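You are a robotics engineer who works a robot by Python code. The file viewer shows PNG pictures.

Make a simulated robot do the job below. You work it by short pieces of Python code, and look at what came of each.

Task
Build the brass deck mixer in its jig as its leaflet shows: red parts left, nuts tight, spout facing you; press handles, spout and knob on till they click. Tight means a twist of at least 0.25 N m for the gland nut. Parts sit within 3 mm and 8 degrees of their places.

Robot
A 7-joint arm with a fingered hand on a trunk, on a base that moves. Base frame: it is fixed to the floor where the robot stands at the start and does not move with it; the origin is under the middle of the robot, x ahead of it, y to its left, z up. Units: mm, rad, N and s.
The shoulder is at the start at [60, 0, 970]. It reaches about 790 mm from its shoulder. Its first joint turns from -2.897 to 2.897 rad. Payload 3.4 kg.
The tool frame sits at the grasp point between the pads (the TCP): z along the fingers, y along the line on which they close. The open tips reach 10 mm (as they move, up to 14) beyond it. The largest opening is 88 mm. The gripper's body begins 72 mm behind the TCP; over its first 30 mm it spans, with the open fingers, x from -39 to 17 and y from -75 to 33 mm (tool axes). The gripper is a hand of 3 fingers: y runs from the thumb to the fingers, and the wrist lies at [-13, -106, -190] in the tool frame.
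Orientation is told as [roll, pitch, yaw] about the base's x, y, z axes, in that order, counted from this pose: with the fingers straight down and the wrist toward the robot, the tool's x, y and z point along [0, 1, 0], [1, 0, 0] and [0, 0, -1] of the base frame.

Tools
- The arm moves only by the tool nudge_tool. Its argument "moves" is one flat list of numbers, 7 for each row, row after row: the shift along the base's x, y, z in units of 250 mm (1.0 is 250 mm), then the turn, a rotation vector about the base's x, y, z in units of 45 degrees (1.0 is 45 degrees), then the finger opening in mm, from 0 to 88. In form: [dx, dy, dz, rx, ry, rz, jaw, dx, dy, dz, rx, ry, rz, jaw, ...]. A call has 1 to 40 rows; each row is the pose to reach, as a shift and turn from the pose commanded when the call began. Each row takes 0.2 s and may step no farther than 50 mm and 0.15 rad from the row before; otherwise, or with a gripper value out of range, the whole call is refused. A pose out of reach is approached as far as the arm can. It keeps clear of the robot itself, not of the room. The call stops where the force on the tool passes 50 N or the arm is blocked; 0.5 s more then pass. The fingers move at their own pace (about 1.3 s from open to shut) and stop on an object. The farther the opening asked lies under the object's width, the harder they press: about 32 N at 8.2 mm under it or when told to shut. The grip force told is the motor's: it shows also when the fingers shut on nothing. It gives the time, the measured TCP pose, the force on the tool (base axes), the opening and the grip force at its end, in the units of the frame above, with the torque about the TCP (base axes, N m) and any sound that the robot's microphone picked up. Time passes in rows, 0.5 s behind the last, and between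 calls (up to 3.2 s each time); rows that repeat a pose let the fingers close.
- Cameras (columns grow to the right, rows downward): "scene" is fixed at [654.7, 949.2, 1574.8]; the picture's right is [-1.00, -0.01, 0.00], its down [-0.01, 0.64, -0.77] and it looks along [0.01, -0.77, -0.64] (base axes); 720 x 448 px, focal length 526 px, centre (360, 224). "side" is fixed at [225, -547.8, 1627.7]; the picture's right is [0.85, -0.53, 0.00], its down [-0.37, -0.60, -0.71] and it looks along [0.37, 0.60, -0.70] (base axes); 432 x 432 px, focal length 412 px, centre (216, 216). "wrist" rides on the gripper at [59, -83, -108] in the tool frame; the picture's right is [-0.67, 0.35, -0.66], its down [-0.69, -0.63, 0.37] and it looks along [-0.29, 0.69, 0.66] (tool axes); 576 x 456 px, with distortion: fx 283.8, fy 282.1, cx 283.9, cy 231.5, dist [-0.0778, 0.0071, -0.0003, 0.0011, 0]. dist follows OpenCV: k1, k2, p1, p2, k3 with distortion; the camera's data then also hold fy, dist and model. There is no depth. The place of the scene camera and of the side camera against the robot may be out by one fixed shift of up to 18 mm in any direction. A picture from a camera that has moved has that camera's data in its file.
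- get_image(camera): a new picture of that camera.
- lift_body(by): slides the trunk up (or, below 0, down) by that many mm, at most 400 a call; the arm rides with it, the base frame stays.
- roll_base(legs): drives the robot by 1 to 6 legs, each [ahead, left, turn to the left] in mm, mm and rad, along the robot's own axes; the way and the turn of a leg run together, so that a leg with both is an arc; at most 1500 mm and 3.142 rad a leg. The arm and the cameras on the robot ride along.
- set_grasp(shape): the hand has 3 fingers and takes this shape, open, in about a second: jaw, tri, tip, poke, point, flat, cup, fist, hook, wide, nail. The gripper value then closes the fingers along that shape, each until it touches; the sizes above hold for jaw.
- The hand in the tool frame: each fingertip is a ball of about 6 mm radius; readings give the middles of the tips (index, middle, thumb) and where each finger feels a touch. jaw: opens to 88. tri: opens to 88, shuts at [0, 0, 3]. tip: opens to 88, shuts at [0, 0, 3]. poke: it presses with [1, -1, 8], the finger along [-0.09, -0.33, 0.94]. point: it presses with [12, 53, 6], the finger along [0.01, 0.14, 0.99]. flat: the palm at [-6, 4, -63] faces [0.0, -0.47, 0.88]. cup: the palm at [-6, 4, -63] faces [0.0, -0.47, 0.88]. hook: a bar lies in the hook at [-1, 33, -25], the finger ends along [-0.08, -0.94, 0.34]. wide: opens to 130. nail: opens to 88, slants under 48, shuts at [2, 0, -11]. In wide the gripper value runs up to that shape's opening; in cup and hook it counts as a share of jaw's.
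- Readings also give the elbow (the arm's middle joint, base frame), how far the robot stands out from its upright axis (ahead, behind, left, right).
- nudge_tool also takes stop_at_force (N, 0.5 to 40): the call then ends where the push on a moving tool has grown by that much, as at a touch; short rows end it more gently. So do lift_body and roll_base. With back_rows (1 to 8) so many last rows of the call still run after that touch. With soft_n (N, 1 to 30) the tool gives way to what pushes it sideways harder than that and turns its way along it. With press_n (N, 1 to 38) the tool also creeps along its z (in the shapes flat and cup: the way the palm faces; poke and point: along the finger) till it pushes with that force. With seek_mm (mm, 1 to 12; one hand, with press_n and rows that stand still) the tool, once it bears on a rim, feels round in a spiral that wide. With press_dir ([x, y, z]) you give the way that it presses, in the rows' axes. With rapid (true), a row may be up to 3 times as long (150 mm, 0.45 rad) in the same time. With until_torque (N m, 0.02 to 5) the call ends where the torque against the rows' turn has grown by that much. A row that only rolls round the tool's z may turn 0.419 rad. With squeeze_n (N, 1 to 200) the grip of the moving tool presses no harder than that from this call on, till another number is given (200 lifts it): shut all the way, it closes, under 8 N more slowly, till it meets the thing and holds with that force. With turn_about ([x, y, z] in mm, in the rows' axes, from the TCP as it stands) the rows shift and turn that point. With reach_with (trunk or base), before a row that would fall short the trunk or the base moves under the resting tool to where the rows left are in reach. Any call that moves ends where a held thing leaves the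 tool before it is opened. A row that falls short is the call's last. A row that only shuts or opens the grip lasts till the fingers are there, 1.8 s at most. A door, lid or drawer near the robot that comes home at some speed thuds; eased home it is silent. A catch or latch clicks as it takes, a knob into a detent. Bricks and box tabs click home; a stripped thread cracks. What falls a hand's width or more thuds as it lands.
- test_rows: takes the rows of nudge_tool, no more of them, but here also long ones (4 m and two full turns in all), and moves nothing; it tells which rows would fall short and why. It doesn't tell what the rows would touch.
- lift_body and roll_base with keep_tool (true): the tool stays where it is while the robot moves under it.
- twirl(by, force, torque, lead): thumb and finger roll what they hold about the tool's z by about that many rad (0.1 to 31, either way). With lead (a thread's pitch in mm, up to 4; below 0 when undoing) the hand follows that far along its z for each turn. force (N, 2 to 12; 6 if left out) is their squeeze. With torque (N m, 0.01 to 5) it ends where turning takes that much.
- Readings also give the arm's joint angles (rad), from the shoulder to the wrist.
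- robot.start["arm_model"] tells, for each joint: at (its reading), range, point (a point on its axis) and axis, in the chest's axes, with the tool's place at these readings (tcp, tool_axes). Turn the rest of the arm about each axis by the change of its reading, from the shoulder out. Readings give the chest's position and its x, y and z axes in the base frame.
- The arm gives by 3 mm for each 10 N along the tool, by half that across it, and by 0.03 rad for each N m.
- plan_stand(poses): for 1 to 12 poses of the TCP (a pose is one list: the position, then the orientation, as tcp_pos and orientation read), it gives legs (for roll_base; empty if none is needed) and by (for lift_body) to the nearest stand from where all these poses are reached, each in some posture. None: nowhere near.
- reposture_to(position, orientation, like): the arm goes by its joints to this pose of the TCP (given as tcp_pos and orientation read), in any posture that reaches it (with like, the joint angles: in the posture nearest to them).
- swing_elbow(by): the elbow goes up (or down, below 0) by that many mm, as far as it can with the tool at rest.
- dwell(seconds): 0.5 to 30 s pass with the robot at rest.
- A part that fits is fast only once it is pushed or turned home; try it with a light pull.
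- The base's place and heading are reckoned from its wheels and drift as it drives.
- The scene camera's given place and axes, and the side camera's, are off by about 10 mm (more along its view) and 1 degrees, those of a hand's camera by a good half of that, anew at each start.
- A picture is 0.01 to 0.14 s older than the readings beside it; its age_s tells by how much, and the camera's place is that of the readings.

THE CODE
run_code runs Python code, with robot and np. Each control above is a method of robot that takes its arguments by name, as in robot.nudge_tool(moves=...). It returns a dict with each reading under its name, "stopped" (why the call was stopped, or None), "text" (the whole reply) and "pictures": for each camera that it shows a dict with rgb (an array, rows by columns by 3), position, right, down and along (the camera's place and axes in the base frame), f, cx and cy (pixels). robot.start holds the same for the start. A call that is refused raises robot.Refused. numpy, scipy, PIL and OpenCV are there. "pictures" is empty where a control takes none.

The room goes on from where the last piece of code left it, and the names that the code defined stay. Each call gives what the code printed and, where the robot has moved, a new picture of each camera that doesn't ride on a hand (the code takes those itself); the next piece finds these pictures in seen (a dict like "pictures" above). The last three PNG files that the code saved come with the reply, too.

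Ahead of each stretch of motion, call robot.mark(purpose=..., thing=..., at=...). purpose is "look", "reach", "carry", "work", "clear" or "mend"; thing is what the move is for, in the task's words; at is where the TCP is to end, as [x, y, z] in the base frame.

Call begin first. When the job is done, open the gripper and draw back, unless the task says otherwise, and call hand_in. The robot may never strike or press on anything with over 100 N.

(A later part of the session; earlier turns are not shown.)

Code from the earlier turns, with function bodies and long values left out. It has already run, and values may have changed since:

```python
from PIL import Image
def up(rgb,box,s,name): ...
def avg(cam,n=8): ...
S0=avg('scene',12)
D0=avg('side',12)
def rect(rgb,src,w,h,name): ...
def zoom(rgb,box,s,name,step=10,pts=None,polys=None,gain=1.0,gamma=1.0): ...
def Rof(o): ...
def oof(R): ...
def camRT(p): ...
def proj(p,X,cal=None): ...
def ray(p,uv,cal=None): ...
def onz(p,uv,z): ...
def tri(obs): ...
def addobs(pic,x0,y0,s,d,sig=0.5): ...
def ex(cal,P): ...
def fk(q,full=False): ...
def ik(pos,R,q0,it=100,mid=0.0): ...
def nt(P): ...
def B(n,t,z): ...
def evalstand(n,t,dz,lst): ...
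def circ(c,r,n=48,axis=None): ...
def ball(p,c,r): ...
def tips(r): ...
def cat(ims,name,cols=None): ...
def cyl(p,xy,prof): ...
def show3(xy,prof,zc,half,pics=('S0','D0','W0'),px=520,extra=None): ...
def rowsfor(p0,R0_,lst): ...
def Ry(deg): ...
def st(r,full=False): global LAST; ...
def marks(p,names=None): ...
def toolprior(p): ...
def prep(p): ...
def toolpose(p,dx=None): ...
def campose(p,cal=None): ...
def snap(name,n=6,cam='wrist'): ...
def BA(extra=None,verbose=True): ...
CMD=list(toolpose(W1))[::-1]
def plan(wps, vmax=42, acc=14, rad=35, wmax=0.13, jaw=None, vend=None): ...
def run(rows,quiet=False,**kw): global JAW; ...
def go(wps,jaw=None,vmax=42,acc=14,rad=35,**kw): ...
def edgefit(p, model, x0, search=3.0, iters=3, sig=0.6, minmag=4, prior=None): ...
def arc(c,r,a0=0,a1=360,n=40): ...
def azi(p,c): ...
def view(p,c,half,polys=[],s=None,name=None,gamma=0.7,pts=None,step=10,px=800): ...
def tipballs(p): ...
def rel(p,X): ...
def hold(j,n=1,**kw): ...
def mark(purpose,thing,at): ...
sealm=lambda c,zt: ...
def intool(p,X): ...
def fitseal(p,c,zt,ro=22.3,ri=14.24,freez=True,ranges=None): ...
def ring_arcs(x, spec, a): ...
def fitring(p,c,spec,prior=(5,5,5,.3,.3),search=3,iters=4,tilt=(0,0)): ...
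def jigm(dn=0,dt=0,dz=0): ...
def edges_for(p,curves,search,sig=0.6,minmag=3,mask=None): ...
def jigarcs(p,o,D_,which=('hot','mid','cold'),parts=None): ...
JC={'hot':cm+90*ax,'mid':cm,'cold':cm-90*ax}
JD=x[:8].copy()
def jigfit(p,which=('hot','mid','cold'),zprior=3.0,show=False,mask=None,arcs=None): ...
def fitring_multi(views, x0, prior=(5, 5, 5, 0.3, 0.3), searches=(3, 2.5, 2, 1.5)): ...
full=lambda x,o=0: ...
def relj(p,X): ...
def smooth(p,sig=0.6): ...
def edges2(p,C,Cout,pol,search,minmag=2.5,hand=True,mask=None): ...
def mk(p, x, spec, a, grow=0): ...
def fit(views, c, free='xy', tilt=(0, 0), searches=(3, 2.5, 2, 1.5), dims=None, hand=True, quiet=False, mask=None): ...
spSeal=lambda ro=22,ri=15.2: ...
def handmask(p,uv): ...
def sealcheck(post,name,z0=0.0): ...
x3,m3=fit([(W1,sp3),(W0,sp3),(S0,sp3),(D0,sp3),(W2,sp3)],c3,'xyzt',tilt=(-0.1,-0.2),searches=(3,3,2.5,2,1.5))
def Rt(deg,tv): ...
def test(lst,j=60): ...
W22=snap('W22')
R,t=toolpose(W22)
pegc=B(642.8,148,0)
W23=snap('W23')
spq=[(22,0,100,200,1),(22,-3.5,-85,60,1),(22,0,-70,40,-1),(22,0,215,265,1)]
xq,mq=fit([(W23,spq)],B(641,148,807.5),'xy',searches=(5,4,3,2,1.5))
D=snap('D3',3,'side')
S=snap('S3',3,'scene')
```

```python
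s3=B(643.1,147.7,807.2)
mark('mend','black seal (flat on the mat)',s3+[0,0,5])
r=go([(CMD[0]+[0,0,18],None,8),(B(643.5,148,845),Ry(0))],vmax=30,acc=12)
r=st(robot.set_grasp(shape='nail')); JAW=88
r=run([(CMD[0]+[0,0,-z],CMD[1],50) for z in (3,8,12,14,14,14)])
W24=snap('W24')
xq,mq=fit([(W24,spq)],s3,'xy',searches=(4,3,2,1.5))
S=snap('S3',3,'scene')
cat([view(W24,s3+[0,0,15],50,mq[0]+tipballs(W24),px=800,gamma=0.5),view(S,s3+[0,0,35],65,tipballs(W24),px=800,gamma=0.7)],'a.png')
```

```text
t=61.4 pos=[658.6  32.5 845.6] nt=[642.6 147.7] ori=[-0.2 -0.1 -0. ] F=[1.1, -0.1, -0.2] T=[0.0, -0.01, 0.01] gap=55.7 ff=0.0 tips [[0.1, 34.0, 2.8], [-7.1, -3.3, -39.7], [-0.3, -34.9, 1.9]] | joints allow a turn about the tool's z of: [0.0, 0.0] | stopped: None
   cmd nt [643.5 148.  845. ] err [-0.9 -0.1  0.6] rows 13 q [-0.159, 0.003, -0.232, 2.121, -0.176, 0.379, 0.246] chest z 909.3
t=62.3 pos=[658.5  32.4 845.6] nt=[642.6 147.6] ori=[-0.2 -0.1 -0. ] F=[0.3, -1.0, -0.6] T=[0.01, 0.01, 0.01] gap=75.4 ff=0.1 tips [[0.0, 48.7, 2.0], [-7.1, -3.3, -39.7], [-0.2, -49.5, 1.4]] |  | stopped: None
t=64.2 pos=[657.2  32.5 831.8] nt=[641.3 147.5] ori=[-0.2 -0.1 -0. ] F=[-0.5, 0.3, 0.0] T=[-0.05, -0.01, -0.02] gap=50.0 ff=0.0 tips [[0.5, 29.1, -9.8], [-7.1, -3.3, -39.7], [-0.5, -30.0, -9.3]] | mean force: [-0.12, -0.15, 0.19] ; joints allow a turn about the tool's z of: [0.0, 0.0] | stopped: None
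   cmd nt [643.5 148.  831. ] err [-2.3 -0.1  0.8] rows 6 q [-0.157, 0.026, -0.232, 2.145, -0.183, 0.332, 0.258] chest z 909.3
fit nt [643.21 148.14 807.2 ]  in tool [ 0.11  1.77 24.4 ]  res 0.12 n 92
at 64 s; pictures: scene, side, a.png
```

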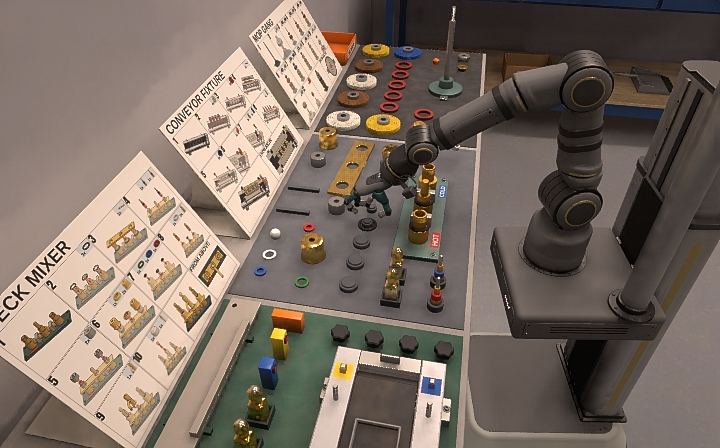

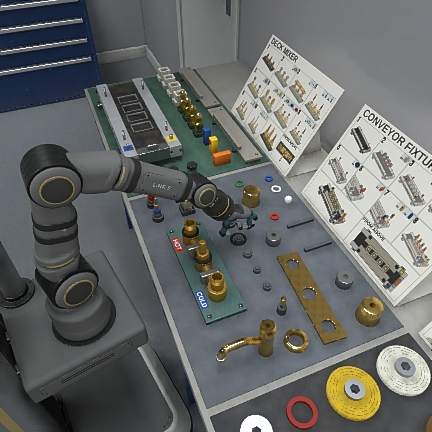

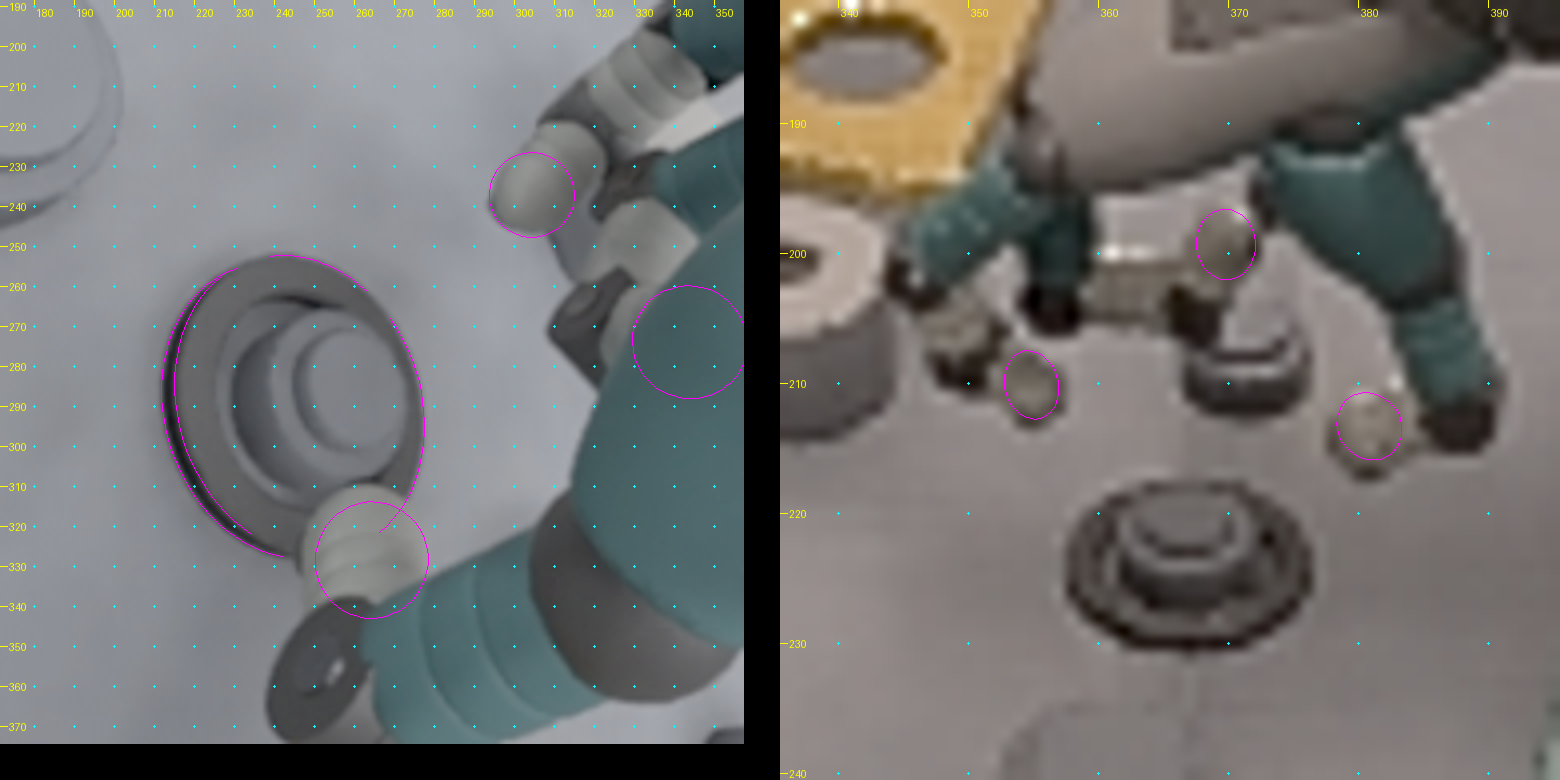

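```python
g=CMD[0]+B(2.0,0.1,-26)
r=go([(g+[0,0,14],None,8),(g,)],vmax=16,acc=8,stop_at_force=5)
W25=snap('W25')
spq2=[(22,0,100,200,1),(22,-3.5,-85,10,1),(22,0,-70,10,-1),(22,0,215,265,1)]
xq,mq=fit([(W25,spq2)],s3,'xy',searches=(4,3,2,1.5))
xq,mq=fit([(W25,spq2)],xq[:3],'xyz',searches=(2,1.5))
S=snap('S3',3,'scene')
cat([view(W25,s3+[0,0,3],45,mq[0]+tipballs(W25),px=800,gamma=0.5),view(S,s3+[0,0,10],55,[],px=800,gamma=0.7)],'a.png')
```

```text
t=65.9 pos=[659.2  32.6 804.3] nt=[643.2 148. ] ori=[-0.2  0.  -0. ] F=[0.8, 0.3, 0.2] T=[-0.01, 0.0, -0.03] gap=49.5 ff=0.0 tips [[-0.1, 29.6, -10.3], [-6.0, -2.7, -39.3], [-0.1, -31.1, -10.8]] | joints allow a turn about the tool's z of: [0.0, 0.0] | stopped: None
   cmd nt [645.5 148.1 805. ] err [-2.28  0.26 -0.7 ] rows 3 q [-0.157, 0.087, -0.237, 2.178, -0.195, 0.241, 0.281] chest z 909.3
fit nt [643.78 148.65 807.2 ]  in tool [-0.01  1.34 -3.2 ]  res 0.13 n 68
fit nt [643.92 148.59 807.04]  in tool [-0.07  1.47 -3.04]  res 0.12 n 71
at 66 s; pictures: scene, side, a.png
```

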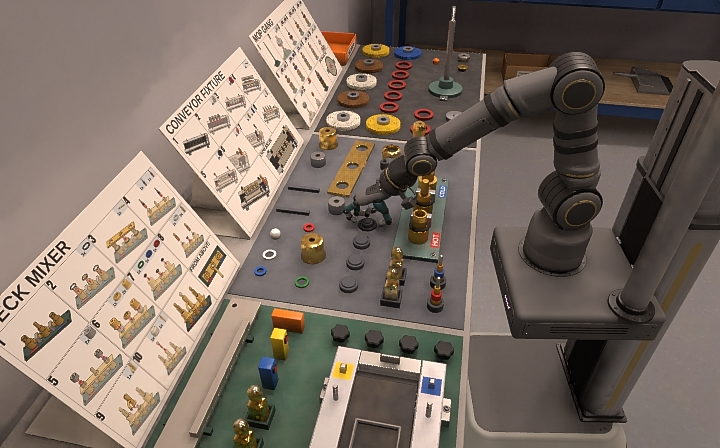

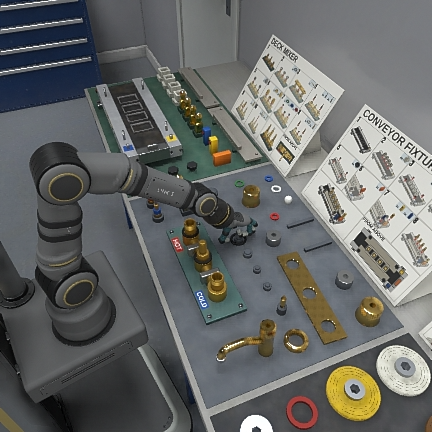

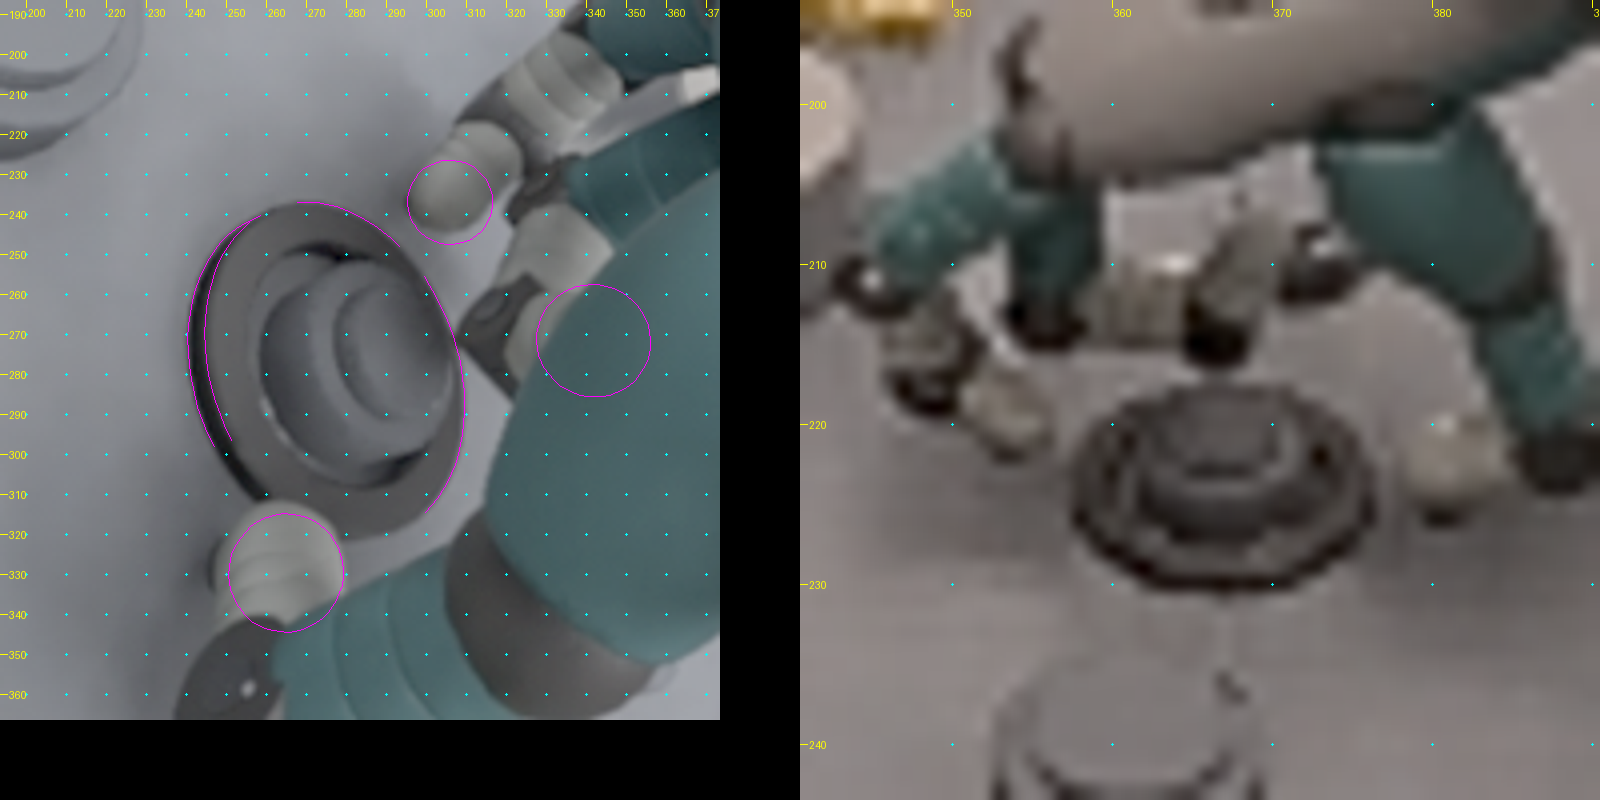

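```python
g=CMD[0]+B(1.0,0,0)
r=run([(g,CMD[1],50)]*5,press_n=3)
r=hold(0,2,squeeze_n=5,press_n=3)
W26=snap('W26')
xq,mq=fit([(W26,spq2)],s3,'xyz',searches=(4,3,2,1.5))
xq2,mq2=fit([(W26,spq2)],xq[:3],'xyzt',searches=(3,2,1.5))
S=snap('S3',3,'scene')
cat([view(W26,s3+[0,0,3],45,mq2[0]+tipballs(W26),px=800,gamma=0.5),view(S,s3+[0,0,10],55,[],px=800,gamma=0.7)],'a.png')
```

```text
t=67.2 pos=[660.7  32.9 799.6] nt=[644.6 148.5] ori=[-0.2 -0.1 -0. ] F=[0.7, -0.4, 3.0] T=[0.0, 0.0, 0.0] gap=49.4 ff=0.0 tips [[-0.3, 30.9, -9.1], [-6.0, -2.7, -39.3], [-0.1, -31.1, -10.8]] | mean force: [-0.01, 0.02, 0.68] ; touch: [[2.6, 28.9, -3.0], -, [-2.8, -27.2, -2.4]] ; joints allow a turn about the tool's z of: [0.0, 0.0] | stopped: None
   cmd nt [644.63 148.51 799.6 ] err [0. 0. 0.] rows 5 q [-0.159, 0.101, -0.237, 2.178, -0.197, 0.225, 0.284] chest z 909.4
t=68.3 pos=[658.8  33.3 799.1] nt=[642.7 148.6] ori=[-0.2 -0.1  0.1] F=[-0.3, 0.2, 1.2] T=[0.0, -0.01, -0.02] gap=39.9 ff=5.1 tips [[1.1, 25.1, -10.5], [-6.8, -2.1, -40.9], [-0.1, -25.7, -12.5]] | mean force: [0.14, -0.29, 1.67] ; touch: [[0.1, 22.3, -9.1], -, [0.0, -22.5, -8.3]] ; joints allow a turn about the tool's z of: [0.0, 0.0] | stopped: None
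   cmd nt [642.69 148.57 799.1 ] err [0. 0. 0.] rows 2 q [-0.159, 0.103, -0.239, 2.182, -0.199, 0.222, 0.288] chest z 909.3
fit nt [642.77 148.23 808.03]  in tool [-0.49  0.04 -9.29]  res 0.10 n 61
fit nt [640.03 149.39 811.  ] tilt(nt) [ 1.36 -1.07] in tool [  0.66  -2.7  -12.27]  res 0.16 n 61
at 68 s; pictures: scene, side, a.png
```

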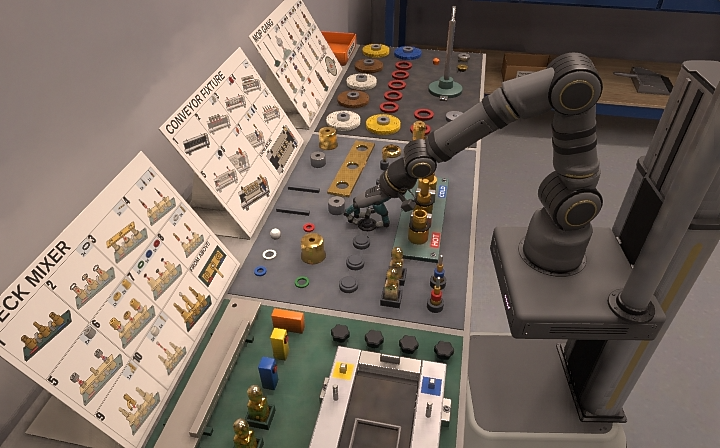

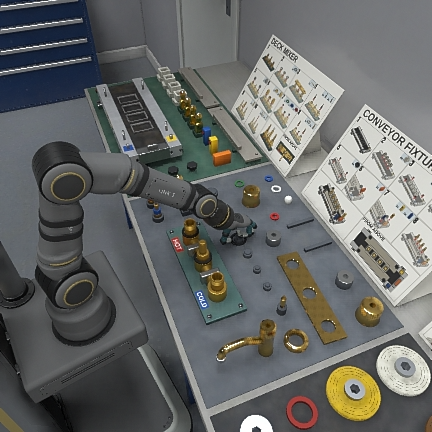

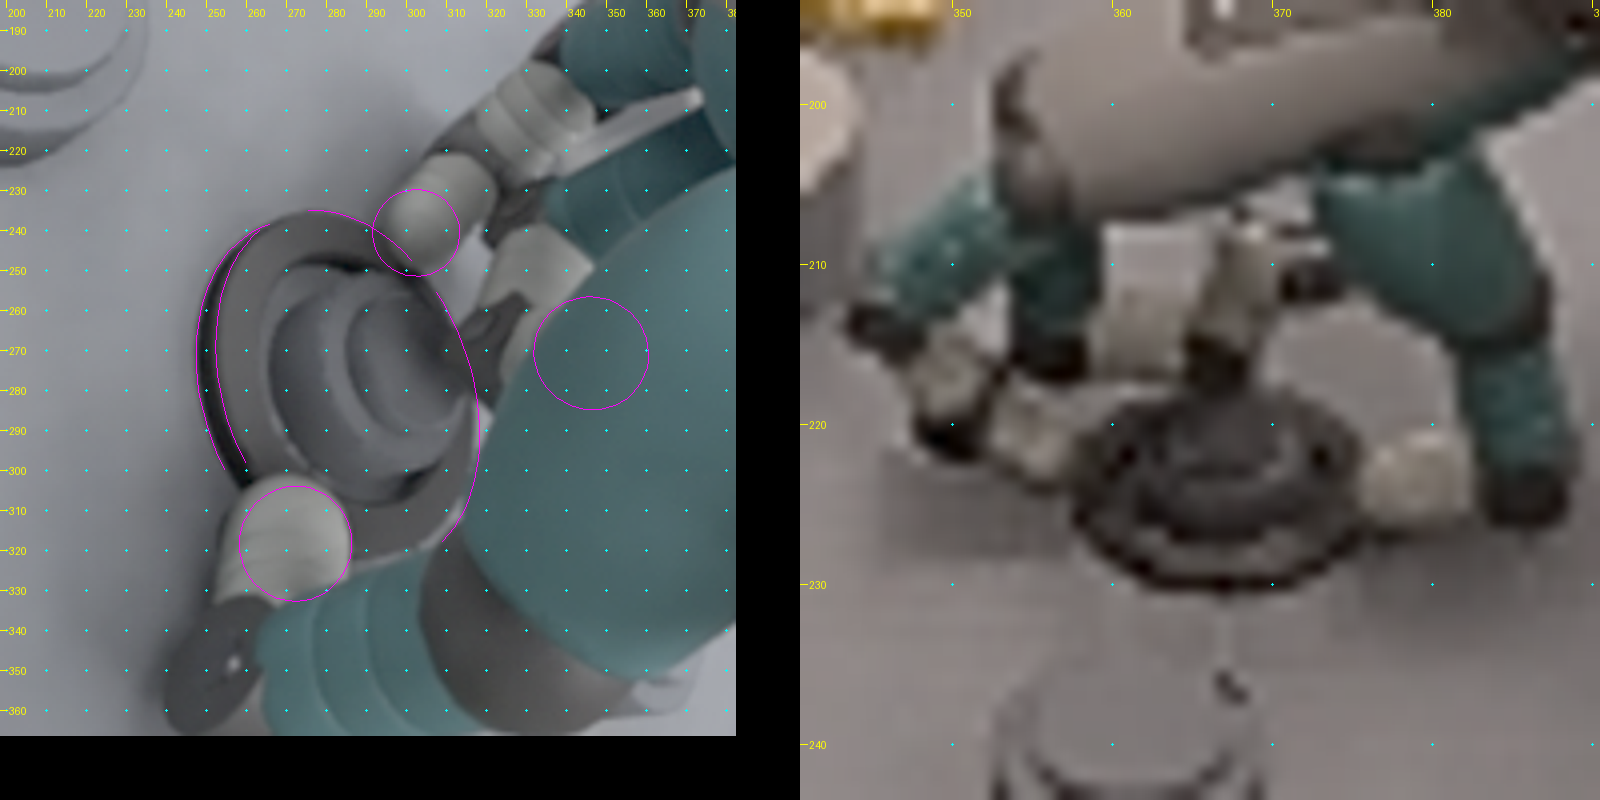

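```python
cc=nt(JC['cold'])
mark('carry','black seal',B(cc[0],cc[1],862))
c0=CMD[0].copy()
r=run([(c0+[0,0,z],CMD[1],0) for z in (4,12,20,28,36)])
W27=snap('W27'); R,t=toolpose(W27)
xq,mq=fit([(W27,spq2)],t+R@np.array([-0.5,0,-9.3]),'xyz',searches=(4,3,2,1.5))
xq2,mq2=fit([(W27,spq2)],xq[:3],'xyzt',searches=(3,2,1.5))
S=snap('S3',3,'scene')
cat([view(W27,xq[:3],45,mq2[0]+tipballs(W27),px=800,gamma=0.5),view(S,xq[:3],55,[],px=800,gamma=0.7)],'a.png')
```

```text
t=70.0 pos=[657.4  31.9 833.3] nt=[641.6 146.9] ori=[-0.2 -0.1  0.1] F=[0.5, 0.0, 0.1] T=[0.02, -0.02, -0.05] gap=38.9 ff=3.3 tips [[1.1, 25.1, -10.5], [-6.9, -3.0, -46.3], [-0.6, -26.0, -11.2]] | touch: [[-0.7, 21.8, -6.0], -, [-0.7, -20.9, -8.0]] ; joints allow a turn about the tool's z of: [0.0, 0.0] | stopped: None
   cmd nt [642.69 148.57 835.1 ] err [-1.4 -1.4 -1.8] rows 5 q [-0.155, 0.023, -0.23, 2.143, -0.185, 0.339, 0.258] chest z 909.3
fit nt [644.54 145.72 838.28]  in tool [-2.16  2.6  -4.99]  res 0.38 n 67
fit nt [636.24 149.72 847.89] tilt(nt) [ 5.76 -0.89] in tool [  1.82  -5.66 -14.64]  res 0.24 n 66
at 70 s; pictures: scene, side, a.png
```

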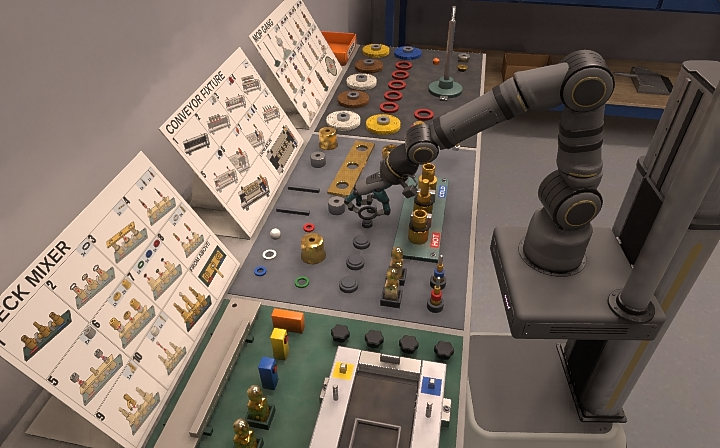

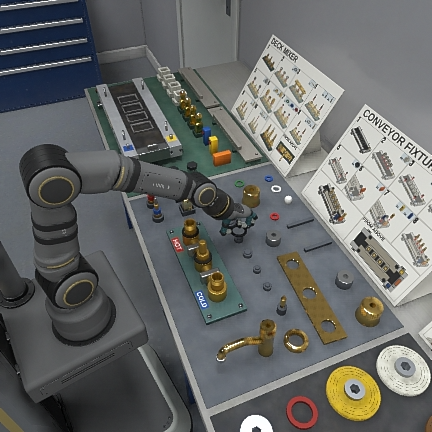

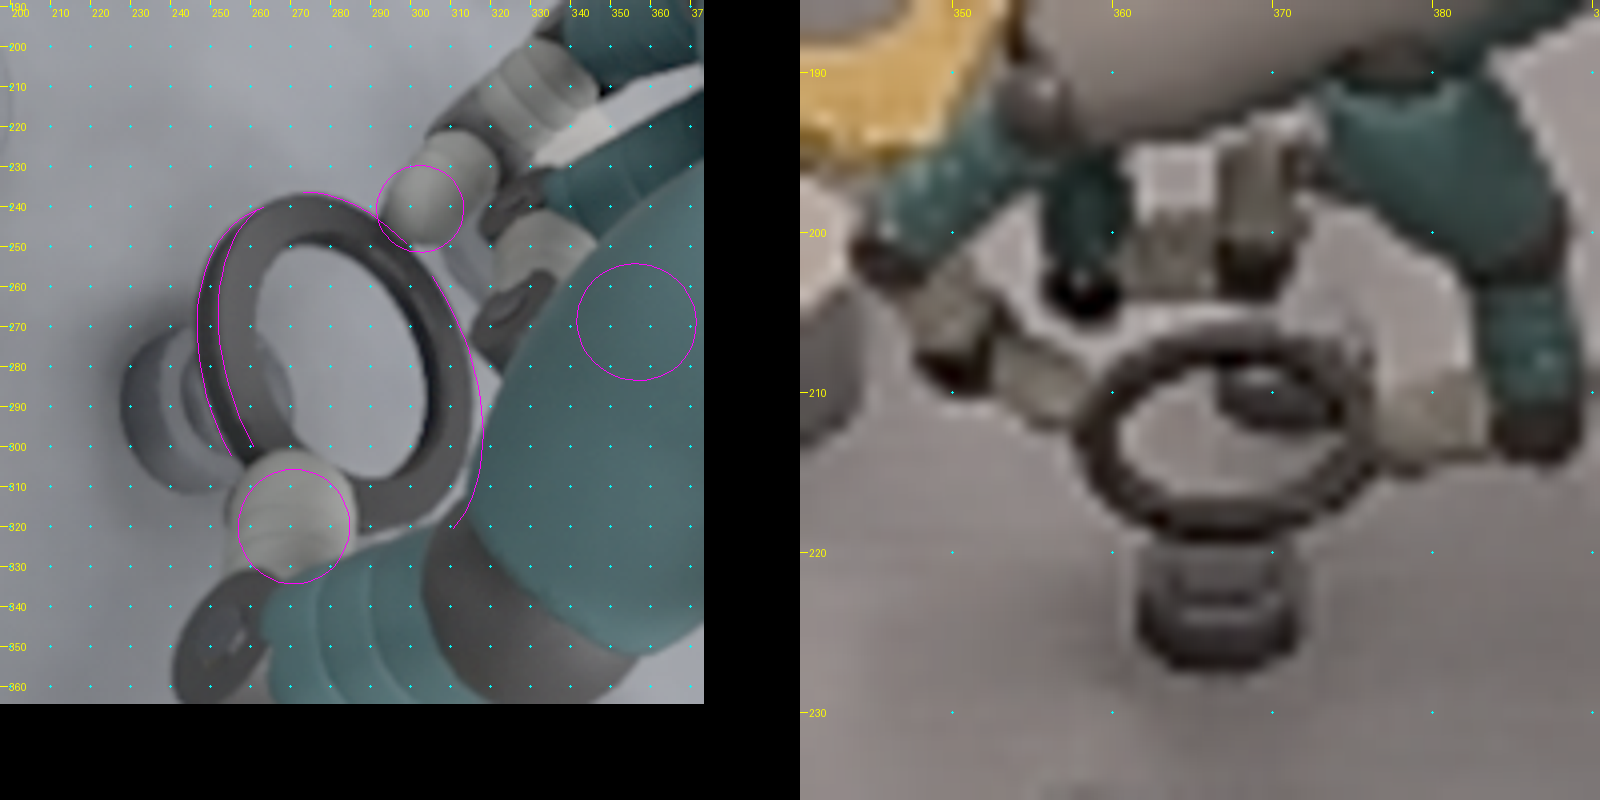

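```python
tgt=B(cc[0]+1.5,cc[1]+0.8,890)
r=go([(B(628,90,895),None,50),(B(575,12,898),None,40),(tgt+[0,0,5],None,8),(tgt,)],vmax=28,acc=7)
W28=snap('W28'); o=jigfit(W28,('cold',)); R,t=toolpose(W28)
S=snap('S3',3,'scene');D=snap('D3',3,'side')
spN=[(22,0,100,200,1),(22,-3.5,-85,10,1),(15.3,0,-80,70,-1),(15.3,-3.5,120,240,-1),(22,0,215,265,1)]
spF=[(22,0,100,260,1),(15.3,-3.5,130,230,-1),(15.3,0,-60,60,-1),(22,-3.5,-60,60,1)]
x,m=fit([(W28,spN,o),(S,spF),(D,spF)],t+R@np.array([-0.5,0,-8.5])-o,'xyzt',tilt=(0.02,0.09),searches=(3,3,2,1.5)); print('rel',nt(x[:3]-JC['cold']))
cat([view(W28,x[:3]-[0,0,6],40,m[0]+jigarcs(W28,o,JD,('cold',)),px=700,gamma=0.5,step=0),view(S,x[:3],38,m[1],px=600,step=0),view(D,x[:3],38,m[2],px=600,step=0)],'a.png')
```

```text
t=72.7 pos=[516.3 -89.6 889.9] nt=[524.    2.5] ori=[-0.2 -0.2  0.1] F=[0.5, -0.3, 0.4] T=[0.0, -0.03, 0.02] gap=38.8 ff=3.4 tips [[1.1, 25.1, -10.5], [-6.3, -2.1, -46.1], [-0.6, -26.0, -11.2]] | touch: [[-0.9, 22.1, -5.6], -, [-1.0, -22.5, -5.9]] ; joints allow a turn about the tool's z of: [2.967, -3.142] | stopped: None
   cmd nt [524.45   3.97 890.  ] err [-0.69 -1.34 -0.1 ] rows 11 q [0.045, -0.501, -0.517, 2.367, -0.003, 0.611, -0.403] chest z 909.3
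jig offset nt [ 0.26 -1.17 -0.48] res 0.12 n 61 tool rel. jig nt [523.96   4.08 889.95] cmd [524.45   3.97 890.  ]
fit nt [524.78   3.13 896.7 ] tilt(nt) [0.79 3.13] in tool [-0.98  0.85 -6.75]  res 0.24 n 295
rel [  1.83  -0.05 896.7 ]
at 73 s; pictures: scene, side, a.png
```

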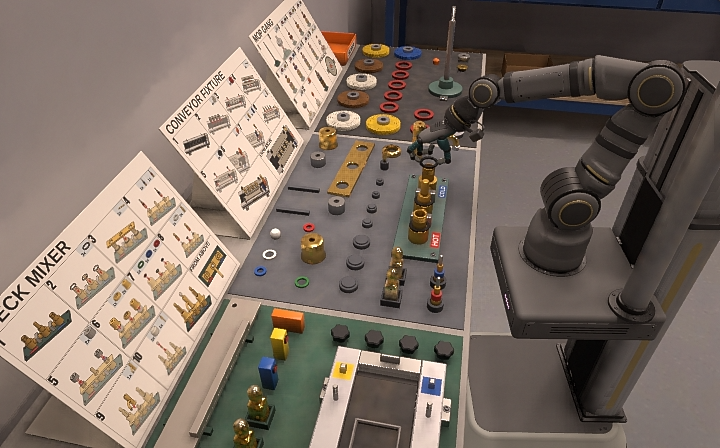

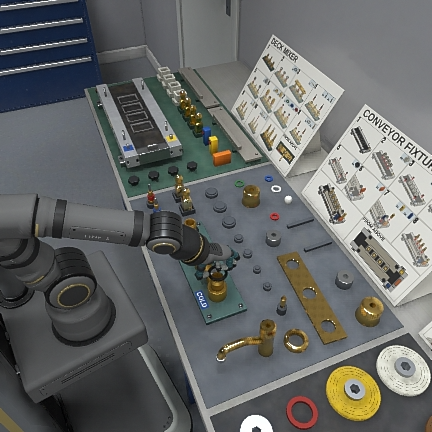

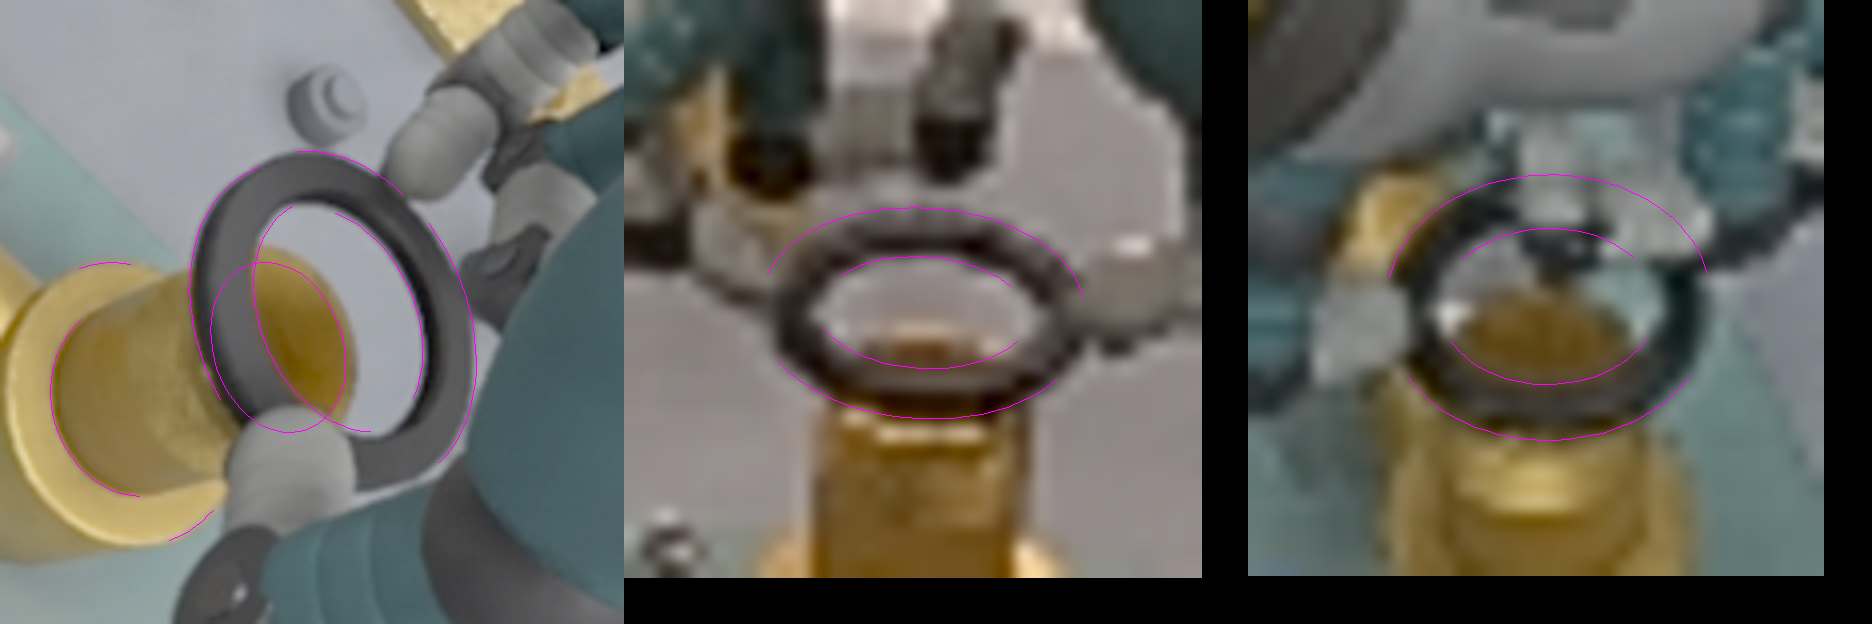

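```python
spP=[(11.5,0,0,360,1),(14.7,-35,-70,70,1),('L',22,-60,22,-38,1,0),('L',22,-60,22,-38,-1,0)]
FO={}
for k in ('hot','cold'):
    for p in (S0,D0):
        xx,mm=fit([(p,spP)],JC[k]+[0,0,883.6],'xy',quiet=True); FO[k,p['cam']]=xx[:3]-JC[k]-[0,0,883.6]; print(k,p['cam'],nt(FO[k,p['cam']]))
g=CMD[0]+B(-1.8,-0.2,-7.5)
r=run([(CMD[0]+B(-1.2,-0.1,-3),CMD[1],0),(g,CMD[1],0)])
W29=snap('W29'); o=jigfit(W29,('cold',)); R,t=toolpose(W29)
S=snap('S3',3,'scene');D=snap('D3',3,'side')
x0_=t+R@np.array([-1,0.8,-6.75])-o
x,m=fit([(W29,spN,o),(S,spF,FO['cold','scene']),(D,spF,FO['cold','side'])],x0_,'xyz',tilt=(-0.05,0.02),searches=(3,2,1.5)); print('rel',nt(x[:3]-JC['cold']))
xw,mw=fit([(W29,spN,o)],x0_,'xy',tilt=(-0.05,0.02),searches=(3,2,1.5)); print('rel',nt(xw[:3]-JC['cold']))
cat([view(W29,x[:3]-[0,0,6],36,m[0]+jigarcs(W29,o,JD,('cold',)),px=700,gamma=0.5,step=0),view(S,x[:3],32,[],px=600,step=0),view(D,x[:3],32,[],px=600,step=0)],'a.png')
```

```text
hot scene [-0.15  0.62  0.  ]
hot side [-0.42 -1.51  0.  ]
cold scene [-0.32  0.33  0.  ]
cold side [ 0.16 -0.82  0.  ]
t=74.3 pos=[514.2 -90.3 880.4] nt=[522.1   1.5] ori=[-0.2 -0.1 -0. ] F=[-0.6, 0.2, -0.3] T=[-0.04, 0.0, 0.01] gap=38.8 ff=3.3 tips [[1.1, 25.1, -10.5], [-6.3, -2.1, -46.1], [-0.6, -26.0, -11.2]] | touch: [[-1.7, 22.6, -5.0], -, [-1.1, -21.2, -6.7]] ; joints allow a turn about the tool's z of: [2.967, -3.316] | stopped: None
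   cmd nt [522.65   3.77 882.5 ] err [-0.98 -2.16 -2.1 ] rows 2 q [0.042, -0.496, -0.531, 2.391, 0.0, 0.583, -0.417] chest z 909.3
jig offset nt [-1.03 -1.24  1.61] res 0.13 n 78 tool rel. jig nt [523.04   3.03 879.52] cmd [522.65   3.77 882.5 ]
fit nt [522.38   2.77 887.57]  in tool [-0.29 -0.64 -8.05]  res 0.25 n 292
rel [ -0.58  -0.4  887.57]
fit nt [523.75   2.11 886.28]  in tool [-0.95  0.73 -6.75]  res 0.38 n 100
rel [  0.79  -1.06 886.28]
at 74 s; pictures: scene, side
```

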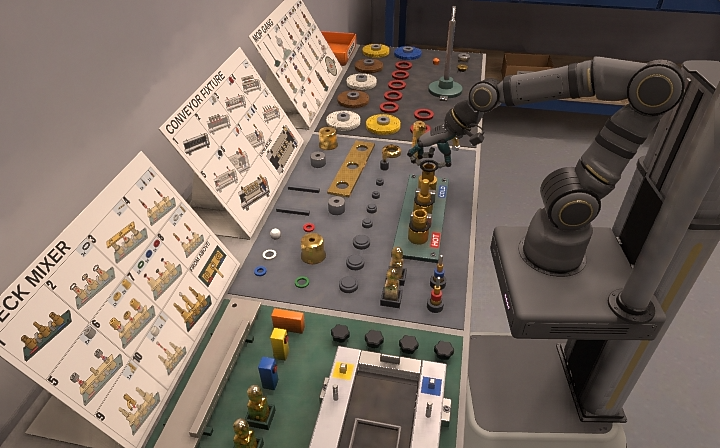

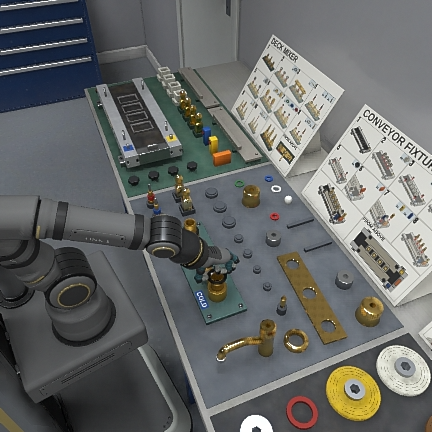

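```python
def cat(ims,name,cols=None):
    cols=cols or len(ims); rows=[ims[i:i+cols] for i in range(0,len(ims),cols)]
    W=max(sum(i.width for i in r) for r in rows); H=sum(max(i.height for i in r) for r in rows)
    o=Image.new('RGB',(W,H)); y=0
    for r in rows:
        x_=0
        for i in r: o.paste(i,(x_,y)); x_+=i.width
        y+=max(i.height for i in r)
    k=min(1,1800/max(W,H))
    if k<1: o=o.resize((int(W*k),int(H*k)),Image.LANCZOS)
    o.save(name)
cat([view(W29,x[:3]-[0,0,6],36,m[0]+jigarcs(W29,o,JD,('cold',)),px=700,gamma=0.5,step=0),view(S,x[:3],32,[],px=450,step=0),view(D,x[:3],32,[],px=450,step=0)],'a.png')
```

```text
at 74 s; pictures: a.png
```

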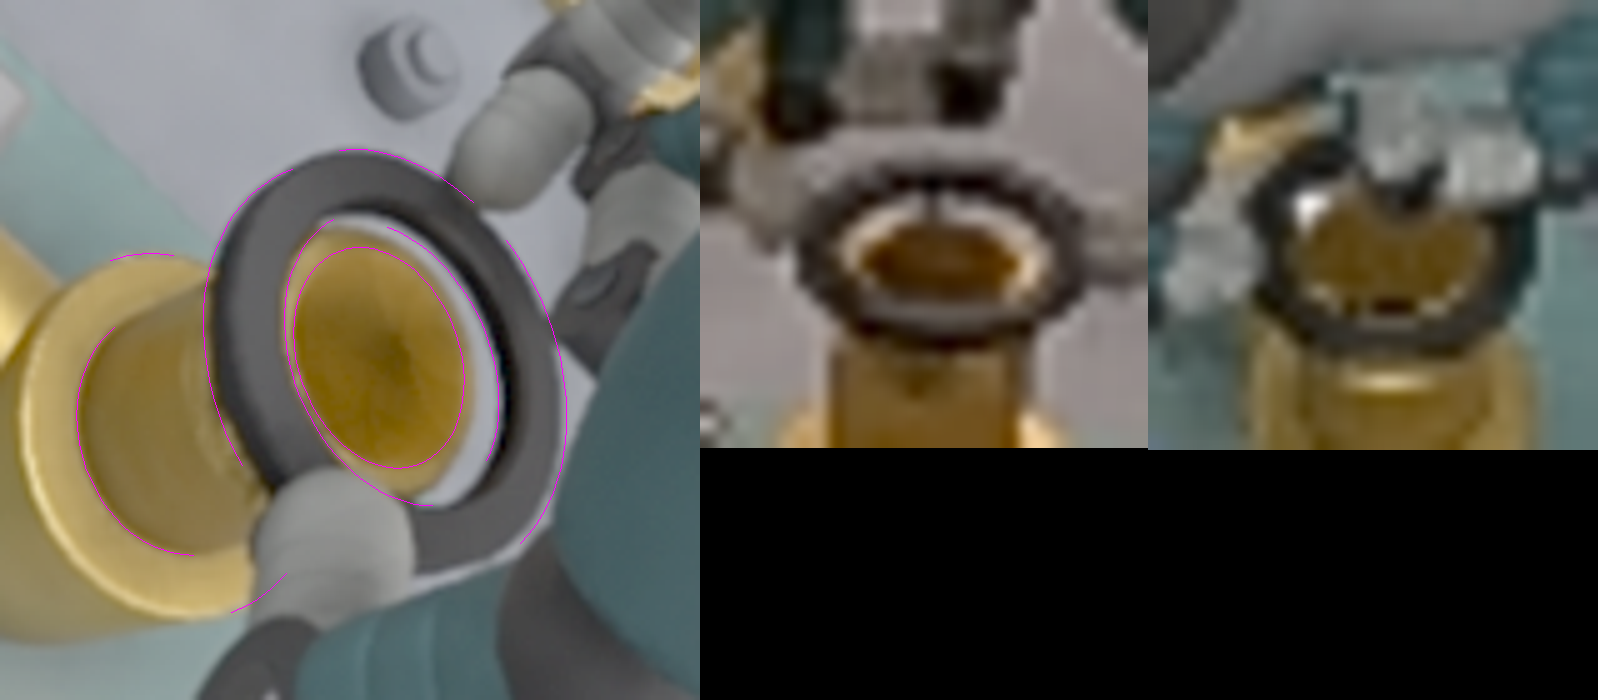

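```python
c0=CMD[0].copy()
r=run([(c0+B(0.3,0.6,-z),CMD[1],0) for z in (0.5,2.5,5,8,11,14,16)],stop_at_force=4)
W30=snap('W30',3); view(W30,JC['cold']+[0,0,868],42,[],px=600,name='a.png',gamma=0.6)
```

```text
t=76.3 pos=[516.8 -88.1 872.4] nt=[524.2   4.1] ori=[-0.2 -0.1 -0. ] F=[-0.5, -0.7, 0.3] T=[-0.01, 0.01, 0.03] gap=38.1 ff=4.4 tips [[1.1, 25.1, -10.5], [-6.3, -2.1, -46.1], [1.0, -25.3, -10.9]] | touch: [[-1.3, 21.6, -4.4], -, [-0.9, -22.3, -6.1]] ; joints allow a turn about the tool's z of: [2.967, -3.316] ; stopped in row 7: the force on the tool changed by as much as was asked; the commanded pose now lies on the row's line, as far along as the tool got | stopped: stopped in row 7: the force on the tool changed by as much as was asked; the commanded pose now lies on the row's line, as far along as the tool got
   cmd nt [524.24   4.1  872.4 ] err [0. 0. 0.] rows 7 q [0.033, -0.482, -0.539, 2.409, 0.009, 0.55, -0.424] chest z 909.2
at 76 s; pictures: scene, side, a.png
```

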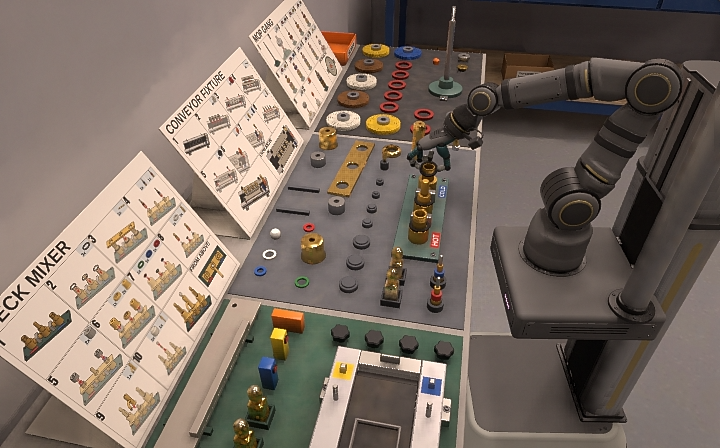

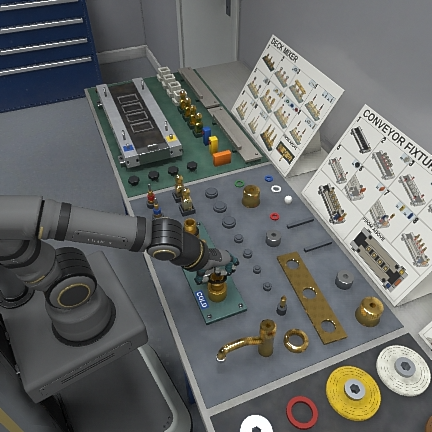

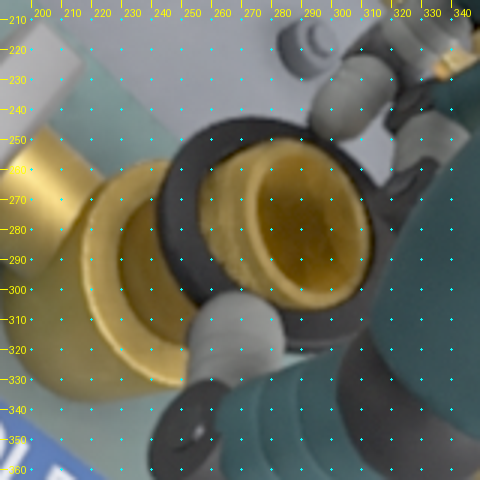

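```python
mark('clear','black seal',CMD[0]+[0,0,30])
r=hold(54,2)
W31=snap('W31',3); o=jigfit(W31,('cold',)); view(W31,JC['cold']+[0,0,862],42,sealm(JC['cold']+o,852.3+o[2]),px=600,name='a.png',gamma=0.6)
```

```text
t=77.6 pos=[516.8 -89.1 873.4] nt=[524.4   3.1] ori=[-0.2 -0.1 -0. ] F=[-0.3, 0.8, -0.2] T=[0.02, -0.03, 0.01] gap=54.7 ff=0.1 tips [[-0.6, 33.0, -6.5], [-6.6, -2.9, -40.3], [0.0, -34.3, -8.0]] | mean force: [-0.36, -0.33, 0.23] ; joints allow a turn about the tool's z of: [2.967, -3.316] | stopped: None
   cmd nt [524.24   4.1  872.4 ] err [ 0. -1.  1.] rows 2 q [0.031, -0.478, -0.543, 2.407, 0.01, 0.55, -0.428] chest z 909.2
jig offset nt [-0.21 -0.19  1.36] res 0.14 n 93 tool rel. jig nt [524.65   4.29 871.18] cmd [524.24   4.1  872.4 ]
at 78 s; pictures: scene, side, a.png
```

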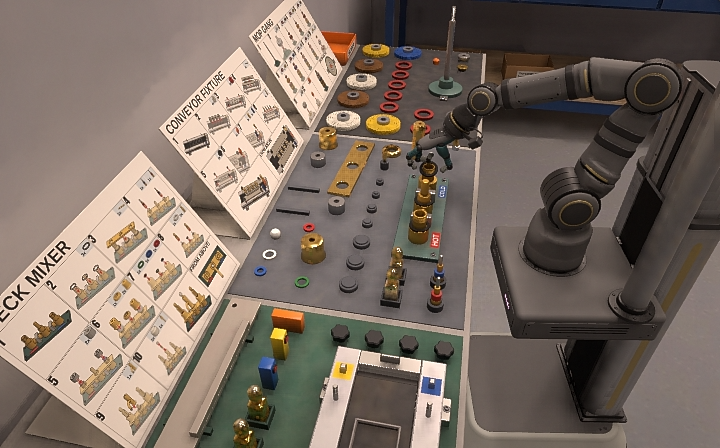

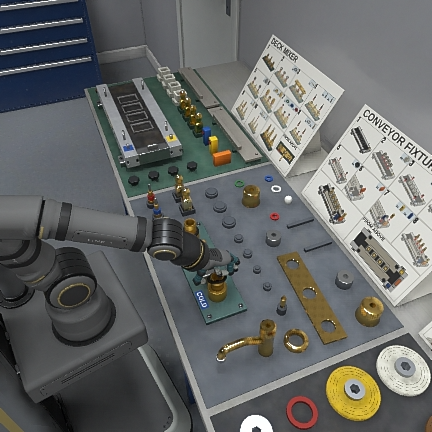

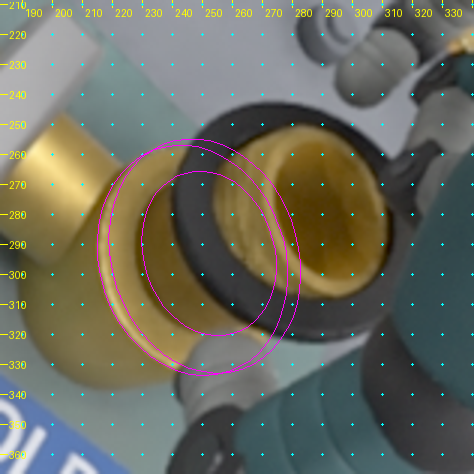

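```python
S=snap('S3',3,'scene');D=snap('D3',3,'side')
spK=[(22,0,100,200,0),(22,-3.5,-85,60,1),(15.3,0,-80,70,-1),(22,0,215,275,1)]
spFk=[(22,-3.5,-70,70,1),(15.3,0,-60,60,-1)]
x,m=fit([(W31,spK,o),(S,spFk,FO['cold','scene']),(D,spFk,FO['cold','side'])],JC['cold']+[0,0,877],'xyzt',tilt=(-0.2,0.0),searches=(4,3,3,2,1.5)); print('rel',nt(x[:3]-JC['cold']))
cat([view(W31,x[:3],36,full(x,o),px=700,gamma=0.5,step=0),view(S,x[:3],36,full(x),px=500,step=0),view(D,x[:3],36,full(x),px=500,step=0)],'a.png')
```

```text
fit nt [523.04   4.72 879.32] tilt(nt) [ 0.52 23.16] in tool [ 0.4  -1.59 -8.14]  res 0.14 n 202
rel [  0.09   1.54 879.32]
at 78 s; pictures: a.png
```

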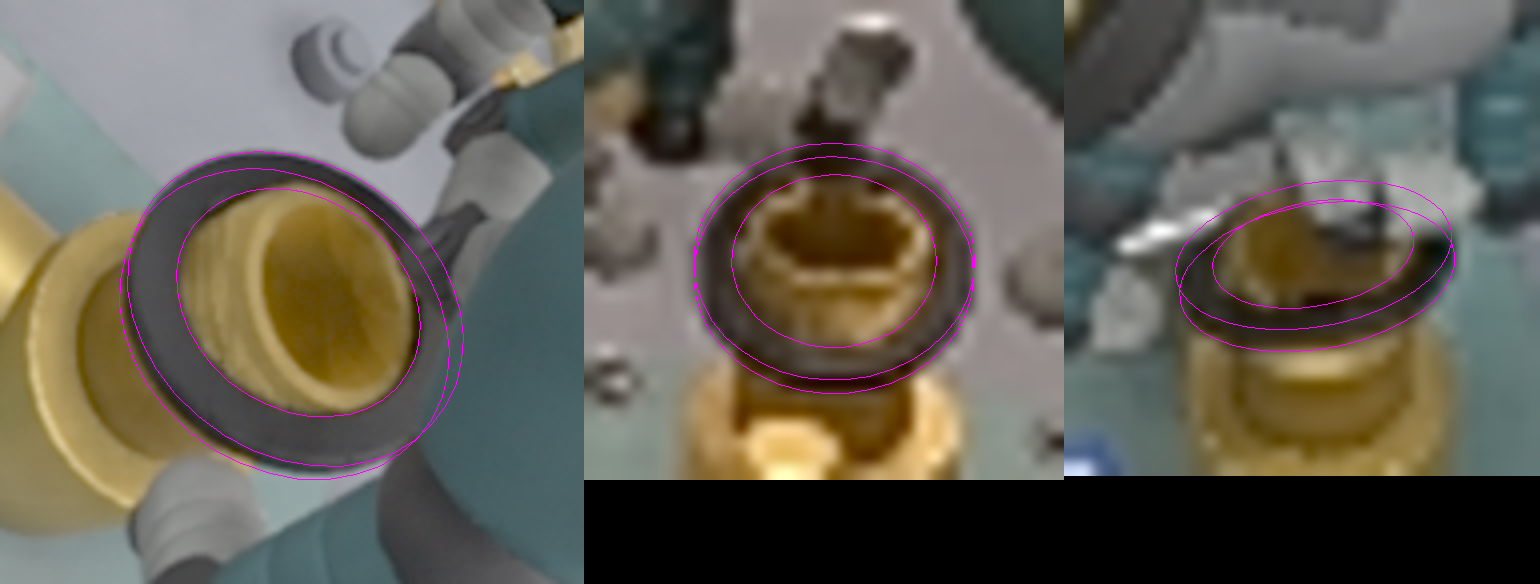

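```python
cc=nt(JC['cold'])
mark('mend','black seal (askew on the cold post)',B(cc[0]+32,cc[1]-21,873))
g=relj(W31,B(cc[0]+32,cc[1]-19.5,892))
r=go([(CMD[0]+[0,0,23],None,10),(g+[0,0,2],None,3),(g,)],vmax=22,acc=10)
rows=[(g+B(0,dt,-z),CMD[1],54) for dt,z in [(0,3),(-0.3,6),(-0.8,9),(-1.4,12),(-2,15),(-2.2,18)]]
r=run(rows,stop_at_force=4)
W32=snap('W32',3); o=jigfit(W32,('cold',)); S=snap('S3',3,'scene');D=snap('D3',3,'side'); c=JC['cold']+[0,0,868]
cat([view(W32,c,45,[],px=700,gamma=0.6),view(S,c,40,[],px=500,step=0),view(D,c,40,[],px=500,step=0)],'a.png')
```

```text
t=78.9 pos=[ 542.9 -111.3  890.3] nt=[554.  -14.1] ori=[-0.2  0.   0.1] F=[-1.2, 0.7, -0.7] T=[0.04, 0.03, -0.02] gap=54.7 ff=0.1 tips [[-0.6, 33.0, -6.5], [-6.6, -2.9, -40.3], [0.0, -34.3, -8.0]] | joints allow a turn about the tool's z of: [3.142, -2.967] | stopped: None
   cmd nt [554.54 -16.51 893.22] err [-0.11  2.42 -2.92] rows 4 q [-0.049, -0.358, -0.635, 2.241, 0.087, 0.6, -0.501] chest z 909.2
t=80.5 pos=[ 543.3 -116.7  875.2] nt=[555.4 -19.4] ori=[-0.2 -0.1  0.1] F=[0.9, -0.2, -0.1] T=[0.0, -0.03, -0.01] gap=54.7 ff=0.0 tips [[-0.6, 33.0, -6.5], [-6.6, -2.9, -40.3], [0.0, -34.3, -8.0]] | joints allow a turn about the tool's z of: [3.316, -3.142] | stopped: None
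   cmd nt [554.54 -18.71 875.22] err [ 0.68 -0.82 -0.02] rows 6 q [-0.075, -0.335, -0.684, 2.272, 0.122, 0.546, -0.552] chest z 909.2
jig offset nt [ 0.15 -0.8   0.85] res 0.12 n 100 tool rel. jig nt [554.38 -17.81 874.42] cmd [554.54 -18.71 875.22]
at 81 s; pictures: scene, side, a.png
```

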